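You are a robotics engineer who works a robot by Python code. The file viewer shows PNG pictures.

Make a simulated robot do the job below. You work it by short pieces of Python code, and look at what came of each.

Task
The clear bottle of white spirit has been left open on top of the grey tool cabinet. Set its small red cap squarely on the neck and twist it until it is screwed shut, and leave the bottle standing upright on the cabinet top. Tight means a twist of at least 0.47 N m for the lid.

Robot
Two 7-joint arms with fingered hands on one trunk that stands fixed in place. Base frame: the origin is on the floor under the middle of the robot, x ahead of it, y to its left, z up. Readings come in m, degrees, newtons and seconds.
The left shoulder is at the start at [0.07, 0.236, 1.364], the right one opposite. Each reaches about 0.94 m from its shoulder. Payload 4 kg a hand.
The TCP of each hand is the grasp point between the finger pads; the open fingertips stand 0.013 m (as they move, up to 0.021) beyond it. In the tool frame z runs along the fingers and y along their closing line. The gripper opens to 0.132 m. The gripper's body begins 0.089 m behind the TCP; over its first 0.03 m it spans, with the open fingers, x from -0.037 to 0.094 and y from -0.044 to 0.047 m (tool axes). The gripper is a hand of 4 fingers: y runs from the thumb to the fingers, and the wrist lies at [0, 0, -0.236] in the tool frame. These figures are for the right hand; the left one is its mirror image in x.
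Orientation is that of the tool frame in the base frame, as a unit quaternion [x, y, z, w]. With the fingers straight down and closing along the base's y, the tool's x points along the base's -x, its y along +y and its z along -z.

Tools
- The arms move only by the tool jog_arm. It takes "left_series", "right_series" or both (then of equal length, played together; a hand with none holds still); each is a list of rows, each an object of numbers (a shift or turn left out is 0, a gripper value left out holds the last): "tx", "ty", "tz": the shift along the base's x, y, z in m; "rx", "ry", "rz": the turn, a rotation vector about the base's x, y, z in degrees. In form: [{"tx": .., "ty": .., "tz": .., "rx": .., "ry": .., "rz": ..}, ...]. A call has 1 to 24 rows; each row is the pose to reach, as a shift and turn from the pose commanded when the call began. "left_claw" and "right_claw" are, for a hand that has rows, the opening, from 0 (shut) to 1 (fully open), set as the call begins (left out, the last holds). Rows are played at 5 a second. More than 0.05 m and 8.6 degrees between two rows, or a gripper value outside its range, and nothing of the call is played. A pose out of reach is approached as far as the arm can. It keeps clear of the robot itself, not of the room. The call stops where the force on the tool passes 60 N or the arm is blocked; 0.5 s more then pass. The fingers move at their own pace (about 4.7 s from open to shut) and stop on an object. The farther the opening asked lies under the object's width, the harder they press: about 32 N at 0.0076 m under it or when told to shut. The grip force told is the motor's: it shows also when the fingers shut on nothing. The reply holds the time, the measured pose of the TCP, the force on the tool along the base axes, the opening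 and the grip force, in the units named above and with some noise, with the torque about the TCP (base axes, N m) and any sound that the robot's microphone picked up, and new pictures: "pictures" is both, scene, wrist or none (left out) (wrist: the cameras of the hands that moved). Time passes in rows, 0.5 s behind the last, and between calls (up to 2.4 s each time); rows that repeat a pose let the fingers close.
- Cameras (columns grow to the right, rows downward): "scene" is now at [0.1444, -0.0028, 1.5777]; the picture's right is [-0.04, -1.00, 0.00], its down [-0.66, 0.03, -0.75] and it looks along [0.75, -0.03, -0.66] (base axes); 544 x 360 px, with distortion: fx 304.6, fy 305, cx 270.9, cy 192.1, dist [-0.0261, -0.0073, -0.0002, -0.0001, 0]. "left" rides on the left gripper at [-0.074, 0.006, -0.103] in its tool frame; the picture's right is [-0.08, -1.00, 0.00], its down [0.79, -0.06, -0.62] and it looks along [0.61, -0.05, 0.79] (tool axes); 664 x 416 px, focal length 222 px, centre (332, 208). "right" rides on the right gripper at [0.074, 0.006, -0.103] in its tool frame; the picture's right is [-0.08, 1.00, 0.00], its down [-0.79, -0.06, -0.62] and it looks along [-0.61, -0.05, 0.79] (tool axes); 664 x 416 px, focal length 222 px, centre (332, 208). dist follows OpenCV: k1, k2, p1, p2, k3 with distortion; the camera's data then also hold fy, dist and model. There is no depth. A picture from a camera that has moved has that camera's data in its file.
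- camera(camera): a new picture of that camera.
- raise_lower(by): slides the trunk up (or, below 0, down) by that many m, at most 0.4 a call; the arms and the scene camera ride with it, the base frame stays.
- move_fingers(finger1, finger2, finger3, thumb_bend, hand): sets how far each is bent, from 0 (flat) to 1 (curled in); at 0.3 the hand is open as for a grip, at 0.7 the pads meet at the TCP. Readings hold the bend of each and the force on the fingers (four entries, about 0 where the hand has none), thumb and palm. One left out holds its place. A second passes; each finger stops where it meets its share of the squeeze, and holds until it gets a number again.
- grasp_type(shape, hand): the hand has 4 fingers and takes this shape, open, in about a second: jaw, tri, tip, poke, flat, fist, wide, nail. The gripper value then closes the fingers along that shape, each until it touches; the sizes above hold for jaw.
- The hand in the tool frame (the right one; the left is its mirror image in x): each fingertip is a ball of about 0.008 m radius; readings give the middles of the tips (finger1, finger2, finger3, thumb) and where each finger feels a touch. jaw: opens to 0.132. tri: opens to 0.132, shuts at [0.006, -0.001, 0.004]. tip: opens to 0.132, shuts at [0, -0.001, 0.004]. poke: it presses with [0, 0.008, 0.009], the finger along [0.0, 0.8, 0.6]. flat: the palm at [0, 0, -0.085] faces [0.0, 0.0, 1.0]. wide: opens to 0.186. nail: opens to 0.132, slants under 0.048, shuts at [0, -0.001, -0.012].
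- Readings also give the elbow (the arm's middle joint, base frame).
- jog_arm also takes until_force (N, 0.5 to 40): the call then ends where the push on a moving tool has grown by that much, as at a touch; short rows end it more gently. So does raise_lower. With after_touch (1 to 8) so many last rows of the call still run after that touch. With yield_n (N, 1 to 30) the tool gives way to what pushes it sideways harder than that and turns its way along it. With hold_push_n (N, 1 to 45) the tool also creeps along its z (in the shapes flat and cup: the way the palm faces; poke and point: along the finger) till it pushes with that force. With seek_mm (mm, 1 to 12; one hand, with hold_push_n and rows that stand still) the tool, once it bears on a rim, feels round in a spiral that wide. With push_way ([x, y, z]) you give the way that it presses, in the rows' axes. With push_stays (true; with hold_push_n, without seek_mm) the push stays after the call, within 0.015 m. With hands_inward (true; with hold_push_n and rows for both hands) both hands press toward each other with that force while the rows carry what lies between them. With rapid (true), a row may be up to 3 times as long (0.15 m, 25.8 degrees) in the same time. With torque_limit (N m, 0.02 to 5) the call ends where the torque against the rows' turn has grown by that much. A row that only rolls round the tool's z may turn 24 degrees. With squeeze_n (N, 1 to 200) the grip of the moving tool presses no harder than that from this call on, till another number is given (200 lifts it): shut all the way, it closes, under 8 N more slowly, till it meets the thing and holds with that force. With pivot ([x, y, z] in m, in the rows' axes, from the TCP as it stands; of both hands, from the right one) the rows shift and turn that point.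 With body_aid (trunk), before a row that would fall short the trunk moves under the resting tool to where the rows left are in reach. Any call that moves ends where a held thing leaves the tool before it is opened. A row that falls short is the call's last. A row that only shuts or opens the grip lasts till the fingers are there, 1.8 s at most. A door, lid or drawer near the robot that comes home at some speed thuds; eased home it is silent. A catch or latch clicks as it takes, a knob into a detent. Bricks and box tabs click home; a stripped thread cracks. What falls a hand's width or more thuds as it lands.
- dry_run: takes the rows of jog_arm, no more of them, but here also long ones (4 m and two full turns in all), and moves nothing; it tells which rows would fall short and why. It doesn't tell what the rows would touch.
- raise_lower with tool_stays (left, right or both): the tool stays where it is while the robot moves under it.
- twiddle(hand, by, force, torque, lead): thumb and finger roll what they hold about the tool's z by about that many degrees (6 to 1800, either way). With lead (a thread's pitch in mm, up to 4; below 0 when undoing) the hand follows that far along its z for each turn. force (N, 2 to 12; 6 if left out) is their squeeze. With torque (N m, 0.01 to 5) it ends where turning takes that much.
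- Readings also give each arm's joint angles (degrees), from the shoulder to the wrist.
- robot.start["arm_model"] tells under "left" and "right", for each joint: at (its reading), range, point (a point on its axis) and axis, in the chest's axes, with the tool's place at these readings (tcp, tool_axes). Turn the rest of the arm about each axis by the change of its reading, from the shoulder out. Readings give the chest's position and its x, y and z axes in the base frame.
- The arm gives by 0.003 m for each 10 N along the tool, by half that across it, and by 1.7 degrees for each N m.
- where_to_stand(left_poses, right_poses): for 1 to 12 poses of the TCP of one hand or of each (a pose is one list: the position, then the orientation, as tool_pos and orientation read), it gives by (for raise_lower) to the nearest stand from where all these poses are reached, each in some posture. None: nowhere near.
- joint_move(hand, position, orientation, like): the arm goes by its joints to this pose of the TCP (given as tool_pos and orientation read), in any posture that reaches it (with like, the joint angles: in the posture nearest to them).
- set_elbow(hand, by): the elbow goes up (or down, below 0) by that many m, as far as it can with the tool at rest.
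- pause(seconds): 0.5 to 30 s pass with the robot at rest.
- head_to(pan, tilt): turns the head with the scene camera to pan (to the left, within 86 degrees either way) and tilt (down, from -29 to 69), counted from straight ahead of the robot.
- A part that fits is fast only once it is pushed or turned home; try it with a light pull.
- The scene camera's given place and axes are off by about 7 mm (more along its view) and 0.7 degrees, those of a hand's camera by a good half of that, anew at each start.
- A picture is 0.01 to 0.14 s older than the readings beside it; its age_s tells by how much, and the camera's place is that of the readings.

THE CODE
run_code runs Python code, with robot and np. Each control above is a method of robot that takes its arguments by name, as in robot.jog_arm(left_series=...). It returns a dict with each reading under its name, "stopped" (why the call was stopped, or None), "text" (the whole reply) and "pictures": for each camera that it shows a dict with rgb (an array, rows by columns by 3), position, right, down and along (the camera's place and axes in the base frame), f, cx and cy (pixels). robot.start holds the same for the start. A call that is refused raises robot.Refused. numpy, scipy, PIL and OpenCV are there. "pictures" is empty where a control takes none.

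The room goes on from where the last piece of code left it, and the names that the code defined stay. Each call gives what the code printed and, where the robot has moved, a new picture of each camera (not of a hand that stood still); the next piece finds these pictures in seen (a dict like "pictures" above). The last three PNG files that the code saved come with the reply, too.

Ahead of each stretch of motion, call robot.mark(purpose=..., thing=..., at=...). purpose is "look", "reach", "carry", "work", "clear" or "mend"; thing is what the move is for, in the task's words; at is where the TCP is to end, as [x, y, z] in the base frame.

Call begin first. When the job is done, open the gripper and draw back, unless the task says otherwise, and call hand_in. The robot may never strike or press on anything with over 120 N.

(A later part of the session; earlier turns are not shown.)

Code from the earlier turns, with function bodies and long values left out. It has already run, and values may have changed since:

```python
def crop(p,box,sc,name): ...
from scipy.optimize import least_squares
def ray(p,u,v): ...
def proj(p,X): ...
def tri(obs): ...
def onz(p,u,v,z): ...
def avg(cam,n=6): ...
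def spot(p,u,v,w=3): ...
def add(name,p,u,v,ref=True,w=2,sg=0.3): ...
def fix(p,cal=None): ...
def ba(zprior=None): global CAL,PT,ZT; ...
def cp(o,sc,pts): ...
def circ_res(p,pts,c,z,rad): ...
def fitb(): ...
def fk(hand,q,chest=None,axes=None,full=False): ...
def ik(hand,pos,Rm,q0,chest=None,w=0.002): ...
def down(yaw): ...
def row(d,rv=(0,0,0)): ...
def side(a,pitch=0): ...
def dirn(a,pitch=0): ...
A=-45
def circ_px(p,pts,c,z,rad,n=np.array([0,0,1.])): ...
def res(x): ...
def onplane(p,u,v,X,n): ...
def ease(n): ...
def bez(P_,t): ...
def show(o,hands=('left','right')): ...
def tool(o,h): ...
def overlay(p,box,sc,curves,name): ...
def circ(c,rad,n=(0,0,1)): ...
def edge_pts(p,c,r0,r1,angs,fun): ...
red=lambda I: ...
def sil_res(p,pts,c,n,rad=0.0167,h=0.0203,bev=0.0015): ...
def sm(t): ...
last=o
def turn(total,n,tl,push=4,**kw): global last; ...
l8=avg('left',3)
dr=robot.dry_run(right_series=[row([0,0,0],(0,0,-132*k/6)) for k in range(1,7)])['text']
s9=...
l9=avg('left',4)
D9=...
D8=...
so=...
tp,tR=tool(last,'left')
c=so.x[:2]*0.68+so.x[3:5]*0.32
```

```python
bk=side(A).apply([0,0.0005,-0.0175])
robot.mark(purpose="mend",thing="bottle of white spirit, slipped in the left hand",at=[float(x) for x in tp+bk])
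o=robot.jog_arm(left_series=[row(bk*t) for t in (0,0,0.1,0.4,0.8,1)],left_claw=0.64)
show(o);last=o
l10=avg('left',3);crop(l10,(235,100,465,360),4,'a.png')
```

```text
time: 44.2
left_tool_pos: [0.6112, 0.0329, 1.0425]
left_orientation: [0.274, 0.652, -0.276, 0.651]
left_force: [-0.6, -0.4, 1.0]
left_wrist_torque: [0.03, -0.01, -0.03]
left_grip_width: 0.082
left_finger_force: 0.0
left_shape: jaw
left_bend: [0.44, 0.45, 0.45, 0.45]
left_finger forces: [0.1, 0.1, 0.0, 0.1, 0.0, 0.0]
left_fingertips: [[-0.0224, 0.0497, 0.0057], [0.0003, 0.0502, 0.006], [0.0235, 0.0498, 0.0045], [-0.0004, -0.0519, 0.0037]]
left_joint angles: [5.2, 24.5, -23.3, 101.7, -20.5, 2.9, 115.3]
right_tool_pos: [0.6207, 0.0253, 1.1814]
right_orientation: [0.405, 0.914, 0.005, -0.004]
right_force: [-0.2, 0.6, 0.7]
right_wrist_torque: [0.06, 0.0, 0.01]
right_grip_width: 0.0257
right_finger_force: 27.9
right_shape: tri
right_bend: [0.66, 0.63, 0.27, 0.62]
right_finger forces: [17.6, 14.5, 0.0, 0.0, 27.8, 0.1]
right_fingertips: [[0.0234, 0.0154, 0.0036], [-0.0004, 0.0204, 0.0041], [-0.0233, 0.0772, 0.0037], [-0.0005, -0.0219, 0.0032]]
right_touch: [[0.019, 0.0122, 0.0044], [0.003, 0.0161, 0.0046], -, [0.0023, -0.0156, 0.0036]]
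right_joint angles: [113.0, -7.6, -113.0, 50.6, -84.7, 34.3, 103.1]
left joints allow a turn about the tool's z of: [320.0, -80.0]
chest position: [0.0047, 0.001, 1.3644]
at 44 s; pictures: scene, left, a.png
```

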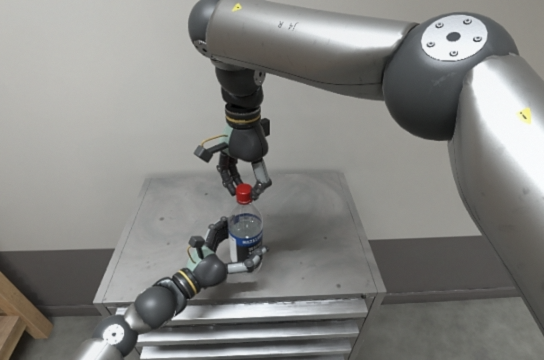

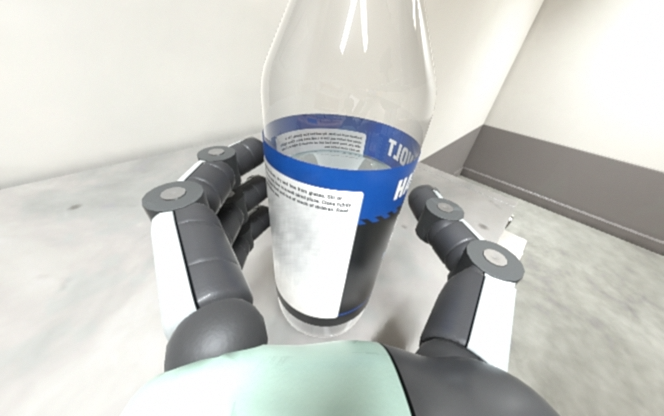

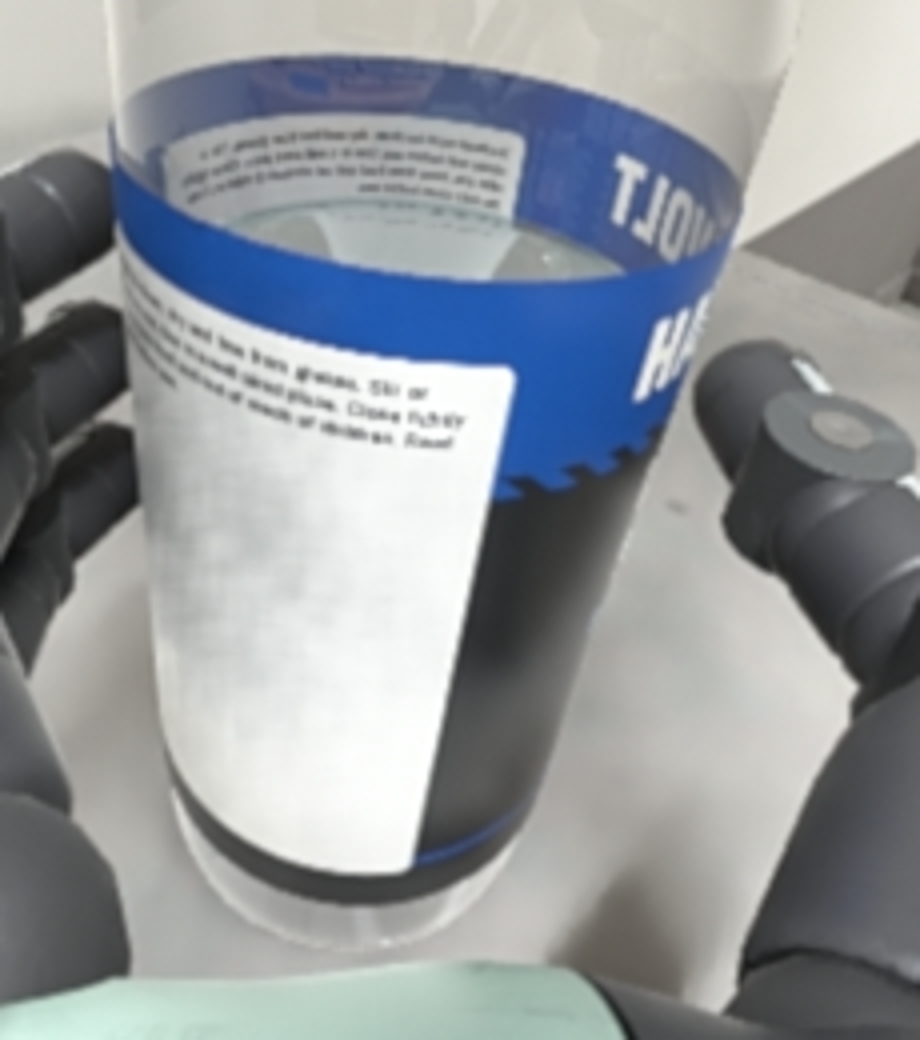

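```python
lt=cp((235,100),4,[(360,53),(220,69),(135,100),(114,160),(190,218),(320,262),(510,283),(660,268),(720,245),(715,165),(630,108),(500,66)]);lb=cp((235,100),4,[(178,795),(260,876),(370,904),(460,884),(525,822)])
so=least_squares(lambda x:np.r_[circ_px(l10,lt,x[:2],x[2],0.0379),circ_px(l10,lb,x[3:5],x[2]-0.1155,0.0379)],[0.617,0.03,1.08,0.617,0.03],x_scale=0.001);print(so.x,so.fun.round(1))
tp,tR=tool(last,'left');c=so.x[:2]*0.68+so.x[3:5]*0.32
ct=tR.inv().apply(np.r_[c,tp[2]]-tp);print('in tool',ct)
adj=tR.apply([0,np.clip(ct[1]-0.0005,-0.003,0.003),np.clip(ct[2]-0.003,-0.004,0.004)]);adj[2]=0;print(adj)
o=robot.jog_arm(left_series=[row(adj)]*5,left_claw=0.0,squeeze_n=34)
show(o);last=o
```

```text
[0.6166 0.0323 1.0789 0.6153 0.036 ] [ 0.1 -0.6  0.7  0.9 -1.2 -1.4 -1.   0.5  2.2 -1.7 -1.2  0.2  0.7 -0.6 -0.2  0.6 -0. ]
in tool [-0.      0.004   0.0031]
[0.0022 0.0021 0.    ]
time: 45.6
left_tool_pos: [0.6124, 0.0353, 1.0432]
left_orientation: [0.274, 0.652, -0.275, 0.651]
left_force: [1.8, -0.1, 0.6]
left_mean force: [0.77, 0.54, 0.08]
left_wrist_torque: [-0.03, -0.01, 0.01]
left_grip_width: 0.067
left_finger_force: 31.8
left_shape: jaw
left_bend: [0.5, 0.5, 0.49, 0.5]
left_finger forces: [9.1, 9.3, 9.4, 0.1, 27.1, 0.1]
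left_fingertips: [[-0.0227, 0.0409, 0.0053], [0.0002, 0.0421, 0.0049], [0.0227, 0.0416, 0.005], [-0.0008, -0.0427, 0.0034]]
left_touch: [[-0.0234, 0.0357, 0.007], [0.0003, 0.0364, 0.0068], [0.0232, 0.0369, 0.0065], [-0.0003, -0.0369, 0.0024]]
left_joint angles: [5.4, 24.7, -23.0, 101.4, -20.6, 3.2, 115.5]
right_tool_pos: [0.6208, 0.0252, 1.1814]
right_orientation: [0.406, 0.914, 0.004, -0.005]
right_force: [0.1, 0.5, 1.6]
right_mean force: [-0.26, 0.75, 0.57]
right_wrist_torque: [0.06, 0.01, -0.04]
right_grip_width: 0.0257
right_finger_force: 27.7
right_shape: tri
right_bend: [0.66, 0.63, 0.27, 0.62]
right_finger forces: [16.9, 14.8, 0.1, 0.0, 27.6, 0.0]
right_fingertips: [[0.0234, 0.0154, 0.0036], [-0.0004, 0.0204, 0.0041], [-0.0233, 0.0772, 0.0037], [-0.0005, -0.0219, 0.0032]]
right_touch: [[0.0187, 0.012, 0.0029], [0.0023, 0.0158, 0.0034], -, [0.0023, -0.0158, 0.0027]]
right_joint angles: [113.0, -7.6, -112.9, 50.6, -84.7, 34.3, 103.2]
left joints allow a turn about the tool's z of: [320.0, -80.0]
chest position: [0.005, 0.0009, 1.3644]
at 46 s; pictures: scene, left
```

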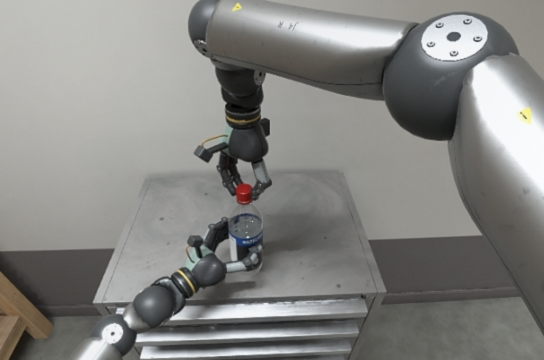

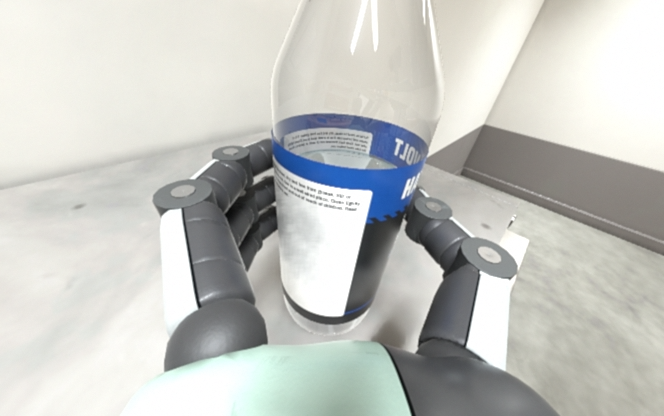

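```python
robot.mark(purpose="work",thing="small red cap, twist it tight",at=[0.621,0.025,1.181])
o=turn(-6,8,0.65,push=3)
```

```text
time: 47.5
left_tool_pos: [0.6124, 0.0353, 1.0432]
left_orientation: [0.276, 0.652, -0.281, 0.649]
left_force: [3.6, -0.6, -0.7]
left_wrist_torque: [-0.05, -0.02, -0.31]
left_grip_width: 0.0663
left_finger_force: 32.0
left_shape: jaw
left_bend: [0.5, 0.5, 0.49, 0.5]
left_finger forces: [10.8, 11.3, 10.8, 0.0, 31.1, 0.0]
left_fingertips: [[-0.0224, 0.0409, 0.0065], [-0.0001, 0.042, 0.0062], [0.0227, 0.0416, 0.005], [-0.0008, -0.0427, 0.0034]]
left_touch: [[-0.0227, 0.0358, 0.0058], [0.0001, 0.0364, 0.0054], [0.0227, 0.0365, 0.0061], [-0.0006, -0.0369, 0.0023]]
left_joint angles: [5.7, 24.9, -23.1, 101.1, -21.2, 3.6, 115.8]
right_tool_pos: [0.6202, 0.0252, 1.1818]
right_orientation: [0.445, 0.896, 0.004, -0.004]
right_force: [-1.9, 0.3, 4.0]
right_wrist_torque: [0.11, 0.02, 0.36]
right_grip_width: 0.0255
right_finger_force: 28.4
right_shape: tri
right_bend: [0.66, 0.63, 0.27, 0.62]
right_finger forces: [20.8, 12.8, 0.0, 0.0, 30.2, 0.0]
right_fingertips: [[0.0234, 0.0154, 0.0036], [-0.0004, 0.0204, 0.0041], [-0.0233, 0.0772, 0.0037], [-0.0005, -0.0219, 0.0032]]
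right_touch: [[0.019, 0.0124, 0.0048], [0.0025, 0.0159, 0.004], -, [0.0021, -0.0156, 0.0036]]
right_joint angles: [113.0, -7.5, -112.8, 50.9, -84.6, 34.1, 108.3]
right joints allow a turn about the tool's z of: [60.0, -310.0]
chest position: [0.0047, 0.0011, 1.3644]
yaw [  0.2066   0.6141 -52.8216] cap centre [0.6164 0.0307 1.1819]
at 47 s; pictures: scene, right, left
```

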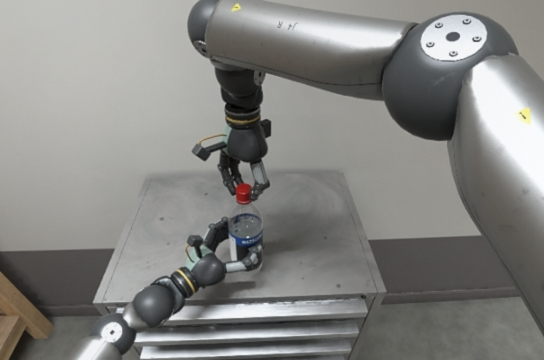

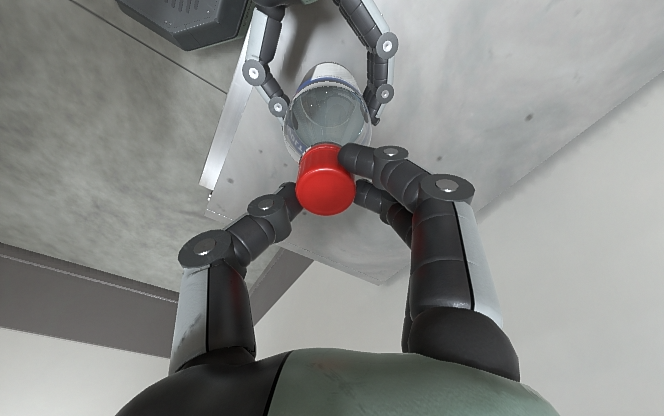

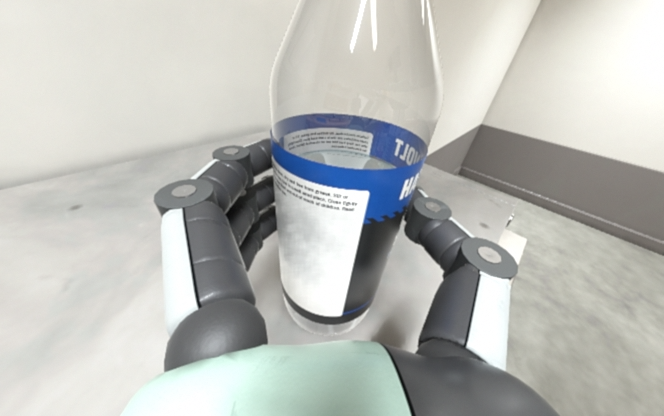

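```python
o=turn(-6,8,0.36,push=3)
```

```text
time: 50.7
left_tool_pos: [0.6122, 0.036, 1.0432]
left_orientation: [0.279, 0.65, -0.283, 0.648]
left_force: [2.0, 0.0, 0.3]
left_wrist_torque: [-0.1, 0.08, -0.61]
left_grip_width: 0.0662
left_finger_force: 31.7
left_shape: jaw
left_bend: [0.49, 0.49, 0.49, 0.5]
left_finger forces: [10.8, 11.2, 10.7, 0.1, 31.9, 0.0]
left_fingertips: [[-0.0225, 0.0418, 0.0062], [-0.0001, 0.042, 0.0062], [0.0228, 0.0429, 0.0059], [-0.0008, -0.0427, 0.0034]]
left_touch: [[-0.0236, 0.0369, 0.0062], [-0.0006, 0.0378, 0.0058], [0.0225, 0.037, 0.0061], [-0.0004, -0.0372, 0.0021]]
left_joint angles: [6.0, 25.1, -23.1, 100.9, -21.7, 4.2, 116.1]
right_tool_pos: [0.619, 0.025, 1.1822]
right_orientation: [0.488, 0.873, 0.005, -0.003]
right_force: [-1.4, 1.3, 1.8]
right_wrist_torque: [0.1, 0.03, 0.66]
right_grip_width: 0.0255
right_finger_force: 27.9
right_shape: tri
right_bend: [0.66, 0.63, 0.27, 0.62]
right_finger forces: [24.7, 11.6, 0.0, 0.0, 34.2, 0.0]
right_fingertips: [[0.0234, 0.0154, 0.0036], [-0.0004, 0.0204, 0.0041], [-0.0233, 0.0772, 0.0037], [-0.0005, -0.0219, 0.0032]]
right_touch: [[0.0192, 0.0131, 0.0044], [0.0014, 0.0162, 0.0046], -, [0.0034, -0.0161, 0.0038]]
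right_joint angles: [113.1, -6.7, -112.1, 52.3, -84.4, 33.3, 114.8]
right joints allow a turn about the tool's z of: [50.0, -320.0]
chest position: [0.0049, 0.0009, 1.3643]
yaw [  0.3323   0.5796 -58.408 ] cap centre [0.6157 0.0309 1.1823]
at 51 s; pictures: scene, right, left
```

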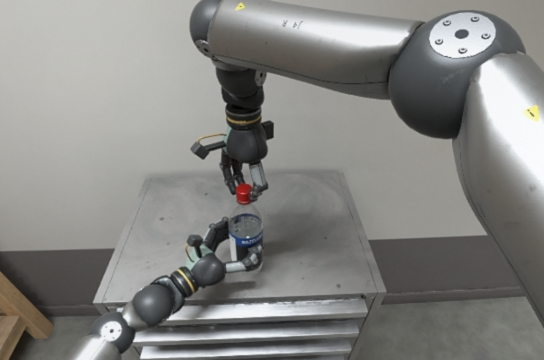

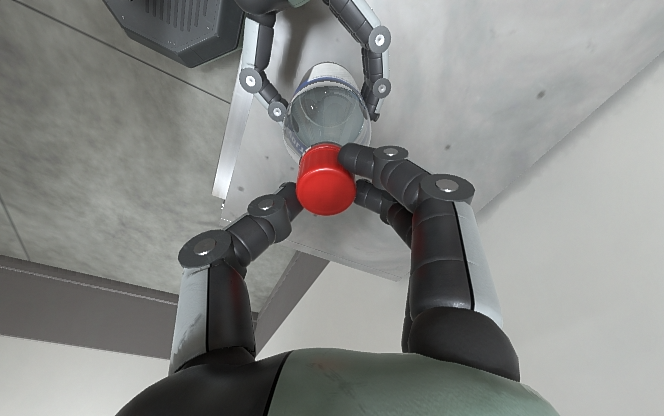

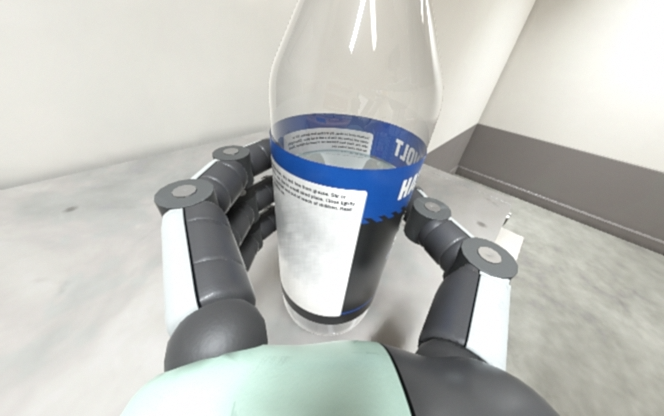

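```python
tp,tR=tool(last,'right');endR=np.array([0.54,-0.12,1.29]);dR=endR-tp
Rs=[row([0,0,0])]*4+[row(bez([[0,0,0],[0,0,0.07],[0,-0.02,0.10],dR],t),(0,0,30*sm((t-0.25)/0.75))) for t in ease(13)]
lp,lR=tool(last,'left');dL=-0.13*dirn(A)+[0,0,0.04]
Ls=[row([0,0,0])]*5+[row(bez([[0,0,0],-0.08*dirn(A),dL],t)) for t in ease(10)]
d1=robot.dry_run(right_series=Rs)['text'];d2=robot.dry_run(left_series=Ls)['text'];print(d1,d2,sep='\n')
if 'every row' in d1 and 'every row' in d2:
    robot.mark(purpose="clear",thing="small red cap",at=[float(x) for x in endR])
    o=robot.jog_arm(right_series=Rs,right_claw=0.55);show(o);last=o
    if not o['stopped'] and abs(o['left_force'][2])<5:
        robot.mark(purpose="clear",thing="bottle of white spirit",at=[float(x) for x in lp+dL])
        o=robot.jog_arm(left_series=Ls,left_claw=1.0);show(o);last=o
    s11,l11=avg('scene',5),avg('left',4)
    crop(s11,(205,170,285,290),8,'a.png');crop(l11,(270,0,420,240),4,'b.png')
```

```text
every row is in reach
right fingertips at the last pose, as now bent (base frame): [[0.528, -0.097, 1.284], [0.551, -0.103, 1.284], [0.598, -0.066, 1.284], [0.529, -0.141, 1.285]]
every row is in reach
left fingertips at the last pose, as now bent (base frame): [[0.556, 0.153, 1.106], [0.556, 0.153, 1.083], [0.556, 0.153, 1.06], [0.493, 0.096, 1.083]]
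time: 56.2
left_tool_pos: [0.6124, 0.0363, 1.0431]
left_orientation: [0.274, 0.652, -0.277, 0.651]
left_force: [-0.6, -0.4, -0.2]
left_wrist_torque: [-0.05, 0.04, 0.0]
left_grip_width: 0.0665
left_finger_force: 31.8
left_shape: jaw
left_bend: [0.5, 0.5, 0.5, 0.5]
left_finger forces: [11.2, 11.9, 11.0, 0.0, 34.2, 0.0]
left_fingertips: [[-0.0235, 0.0417, 0.0052], [0.0001, 0.0406, 0.0051], [0.0236, 0.0422, 0.0051], [-0.0008, -0.0427, 0.0034]]
left_touch: [[-0.0226, 0.0363, 0.0053], [0.0, 0.0357, 0.0055], [0.0239, 0.0363, 0.0051], [-0.0007, -0.0379, 0.0015]]
left_joint angles: [5.4, 24.7, -23.0, 101.3, -20.7, 3.3, 115.6]
right_tool_pos: [0.5408, -0.1231, 1.2874]
right_orientation: [0.258, 0.966, 0.002, -0.003]
right_force: [0.3, -1.0, 0.4]
right_wrist_torque: [-0.01, -0.05, 0.01]
right_grip_width: 0.0712
right_finger_force: 0.1
right_shape: tri
right_bend: [0.48, 0.48, 0.02, 0.49]
right_finger forces: [0.0, 0.0, 0.1, 0.0, 0.0, 0.0]
right_fingertips: [[0.0227, 0.0437, 0.0046], [0.0003, 0.0448, 0.0044], [-0.0227, 0.1027, -0.0117], [-0.0001, -0.0459, 0.0024]]
right_joint angles: [141.1, 16.8, -127.0, 91.8, -70.2, 47.8, 97.2]
right joints allow a turn about the tool's z of: [80.0, -280.0]
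chest position: [0.0048, 0.0016, 1.3634]
time: 61.3
left_tool_pos: [0.5211, 0.1277, 1.0826]
left_orientation: [0.275, 0.652, -0.277, 0.65]
left_force: [0.4, -0.7, 0.2]
left_wrist_torque: [-0.03, 0.01, 0.01]
left_grip_width: 0.1314
left_finger_force: 0.0
left_shape: jaw
left_bend: [0.3, 0.3, 0.3, 0.24]
left_finger forces: [0.1, 0.1, 0.0, 0.0, 0.0, 0.0]
left_fingertips: [[-0.0231, 0.0741, 0.0047], [0.0004, 0.0743, 0.0055], [0.0233, 0.0745, 0.0051], [0.0, -0.0766, 0.0038]]
left_joint angles: [-14.2, 38.7, -8.4, 120.4, -20.6, 7.4, 124.3]
right_tool_pos: [0.5407, -0.123, 1.2874]
right_orientation: [0.258, 0.966, 0.002, -0.003]
right_force: [-0.2, -0.4, 1.0]
right_wrist_torque: [0.0, -0.02, 0.02]
right_grip_width: 0.0712
right_finger_force: 0.0
right_shape: tri
right_bend: [0.48, 0.48, 0.02, 0.49]
right_finger forces: [0.0, 0.0, 0.0, 0.0, 0.1, 0.0]
right_fingertips: [[0.0227, 0.0437, 0.0046], [0.0003, 0.0448, 0.0044], [-0.0227, 0.1027, -0.0117], [-0.0001, -0.0459, 0.0024]]
right_joint angles: [141.0, 16.6, -127.1, 91.5, -70.2, 47.9, 97.1]
left joints allow a turn about the tool's z of: [310.0, -50.0]
chest position: [0.0038, 0.0025, 1.3644]
at 61 s; pictures: scene, right, left, a.png, b.png
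```

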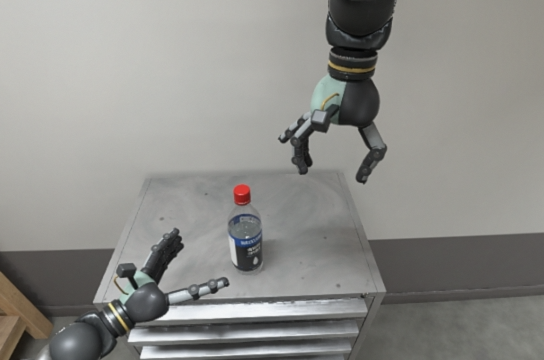

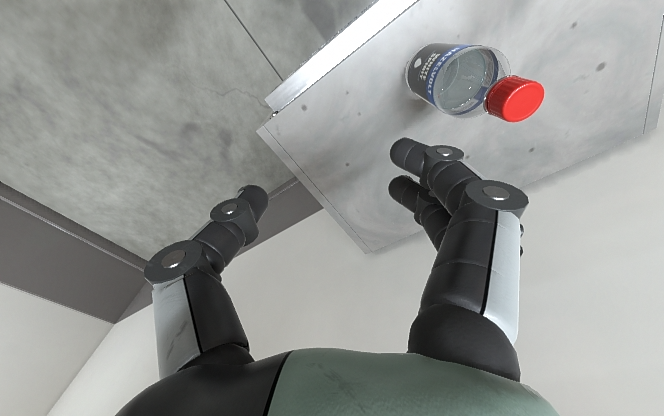

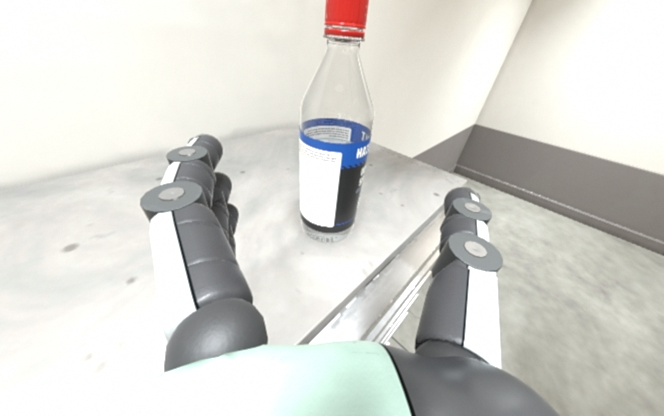

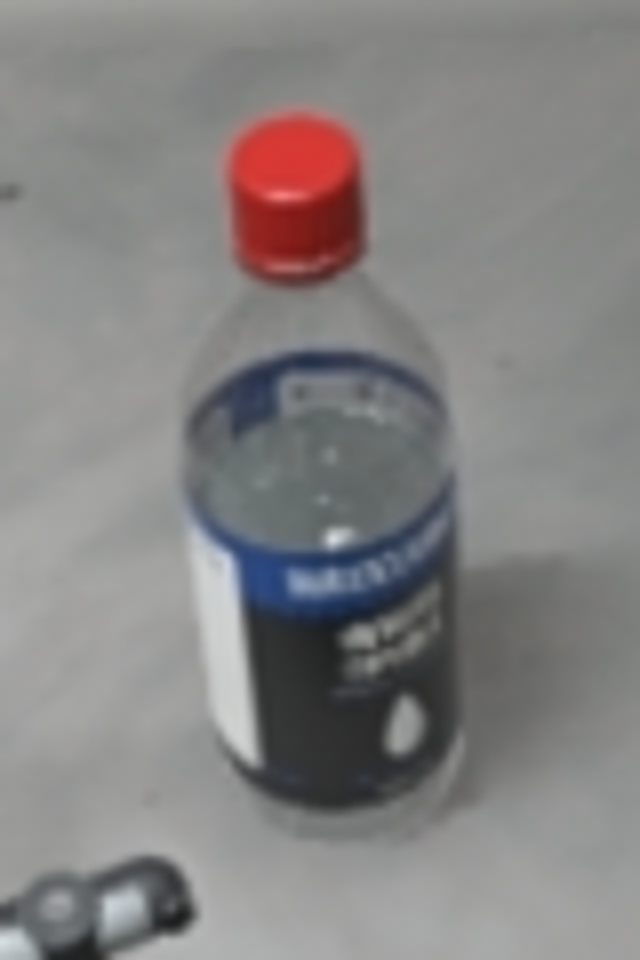

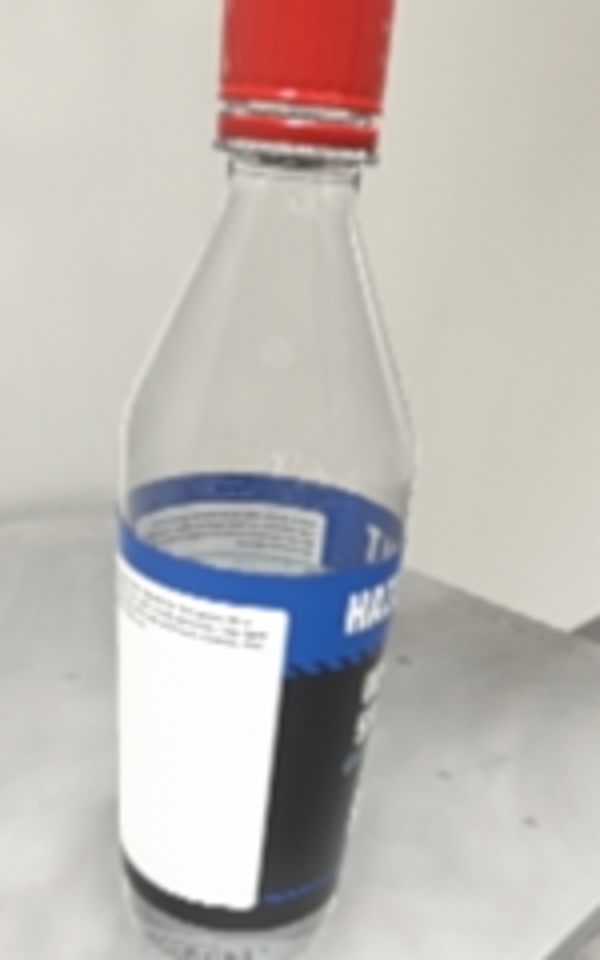

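```python
l12,r12,s12=avg('left',5),avg('right',5),avg('scene',4)
crop(l12,(315,0,378,50),16,'a.png');crop(r12,(395,30,555,135),7,'b.png')
print('cap top',tri([(fix(s12),205+296/8,170+156/8),(fix(r12),523.5,103)]))
lt=cp((270,0),4,[(260,471),(160,485),(121,520),(190,558),(300,573),(390,558),(398,520),(340,484)]);lb=cp((270,0),4,[(130,885),(175,918),(240,931),(310,915)])
so=least_squares(lambda x:np.r_[circ_px(l12,lt,x[:2],x[2],0.0379),circ_px(l12,lb,x[3:5],x[2]-0.1155,0.0379)],[0.617,0.03,1.08,0.617,0.03],x_scale=0.001);print(so.x)
```

```text
cap top (array([0.6144, 0.0351, 1.1875]), [array([-0.3, -0.3]), array([-1. , -0.2])])
[0.6127 0.0339 1.0806 0.6137 0.034 ]
at 61 s; pictures: a.png, b.png
```

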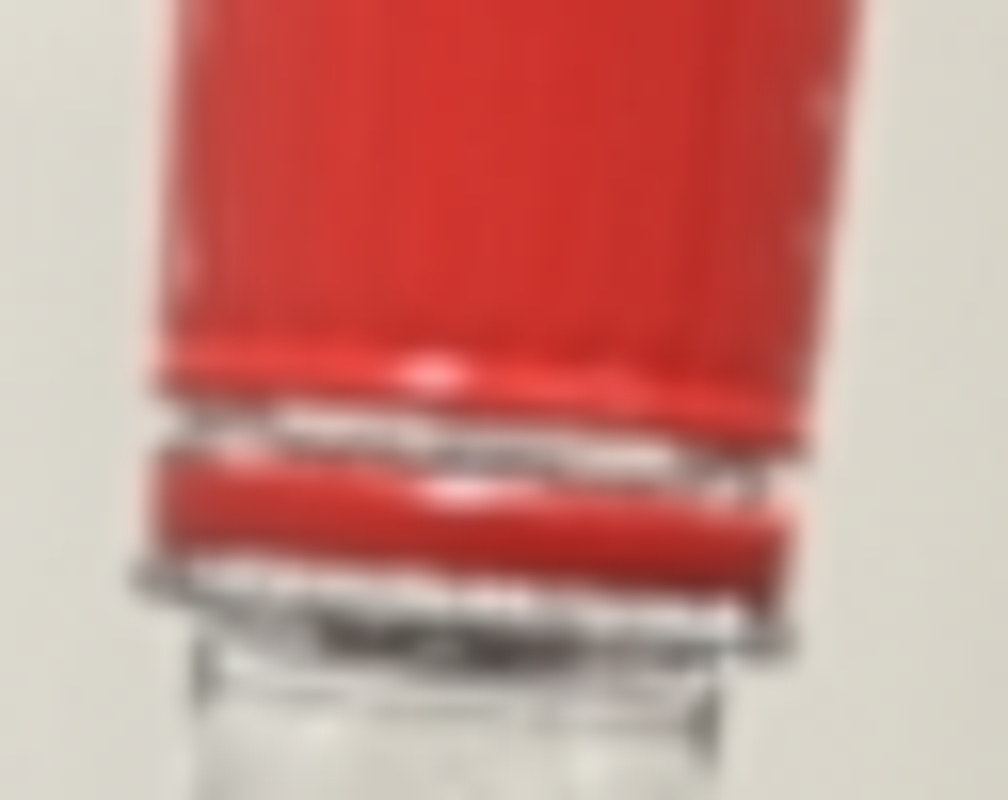

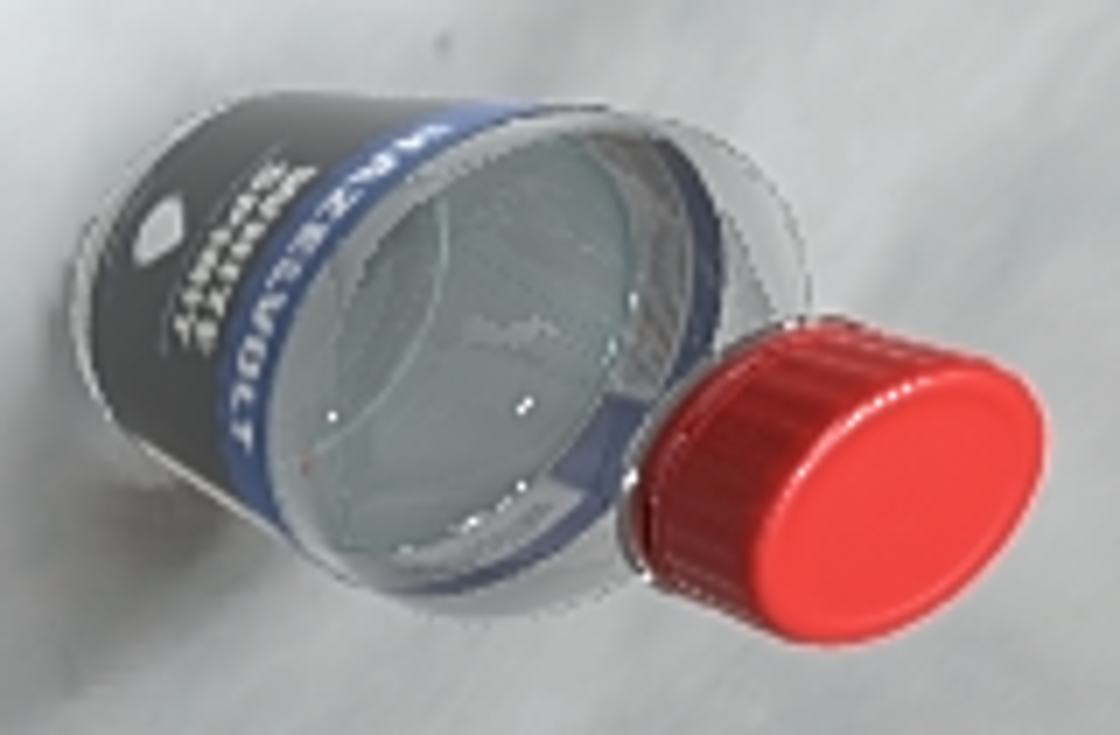

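Request:
hand_in()

```text
Handed in.
```

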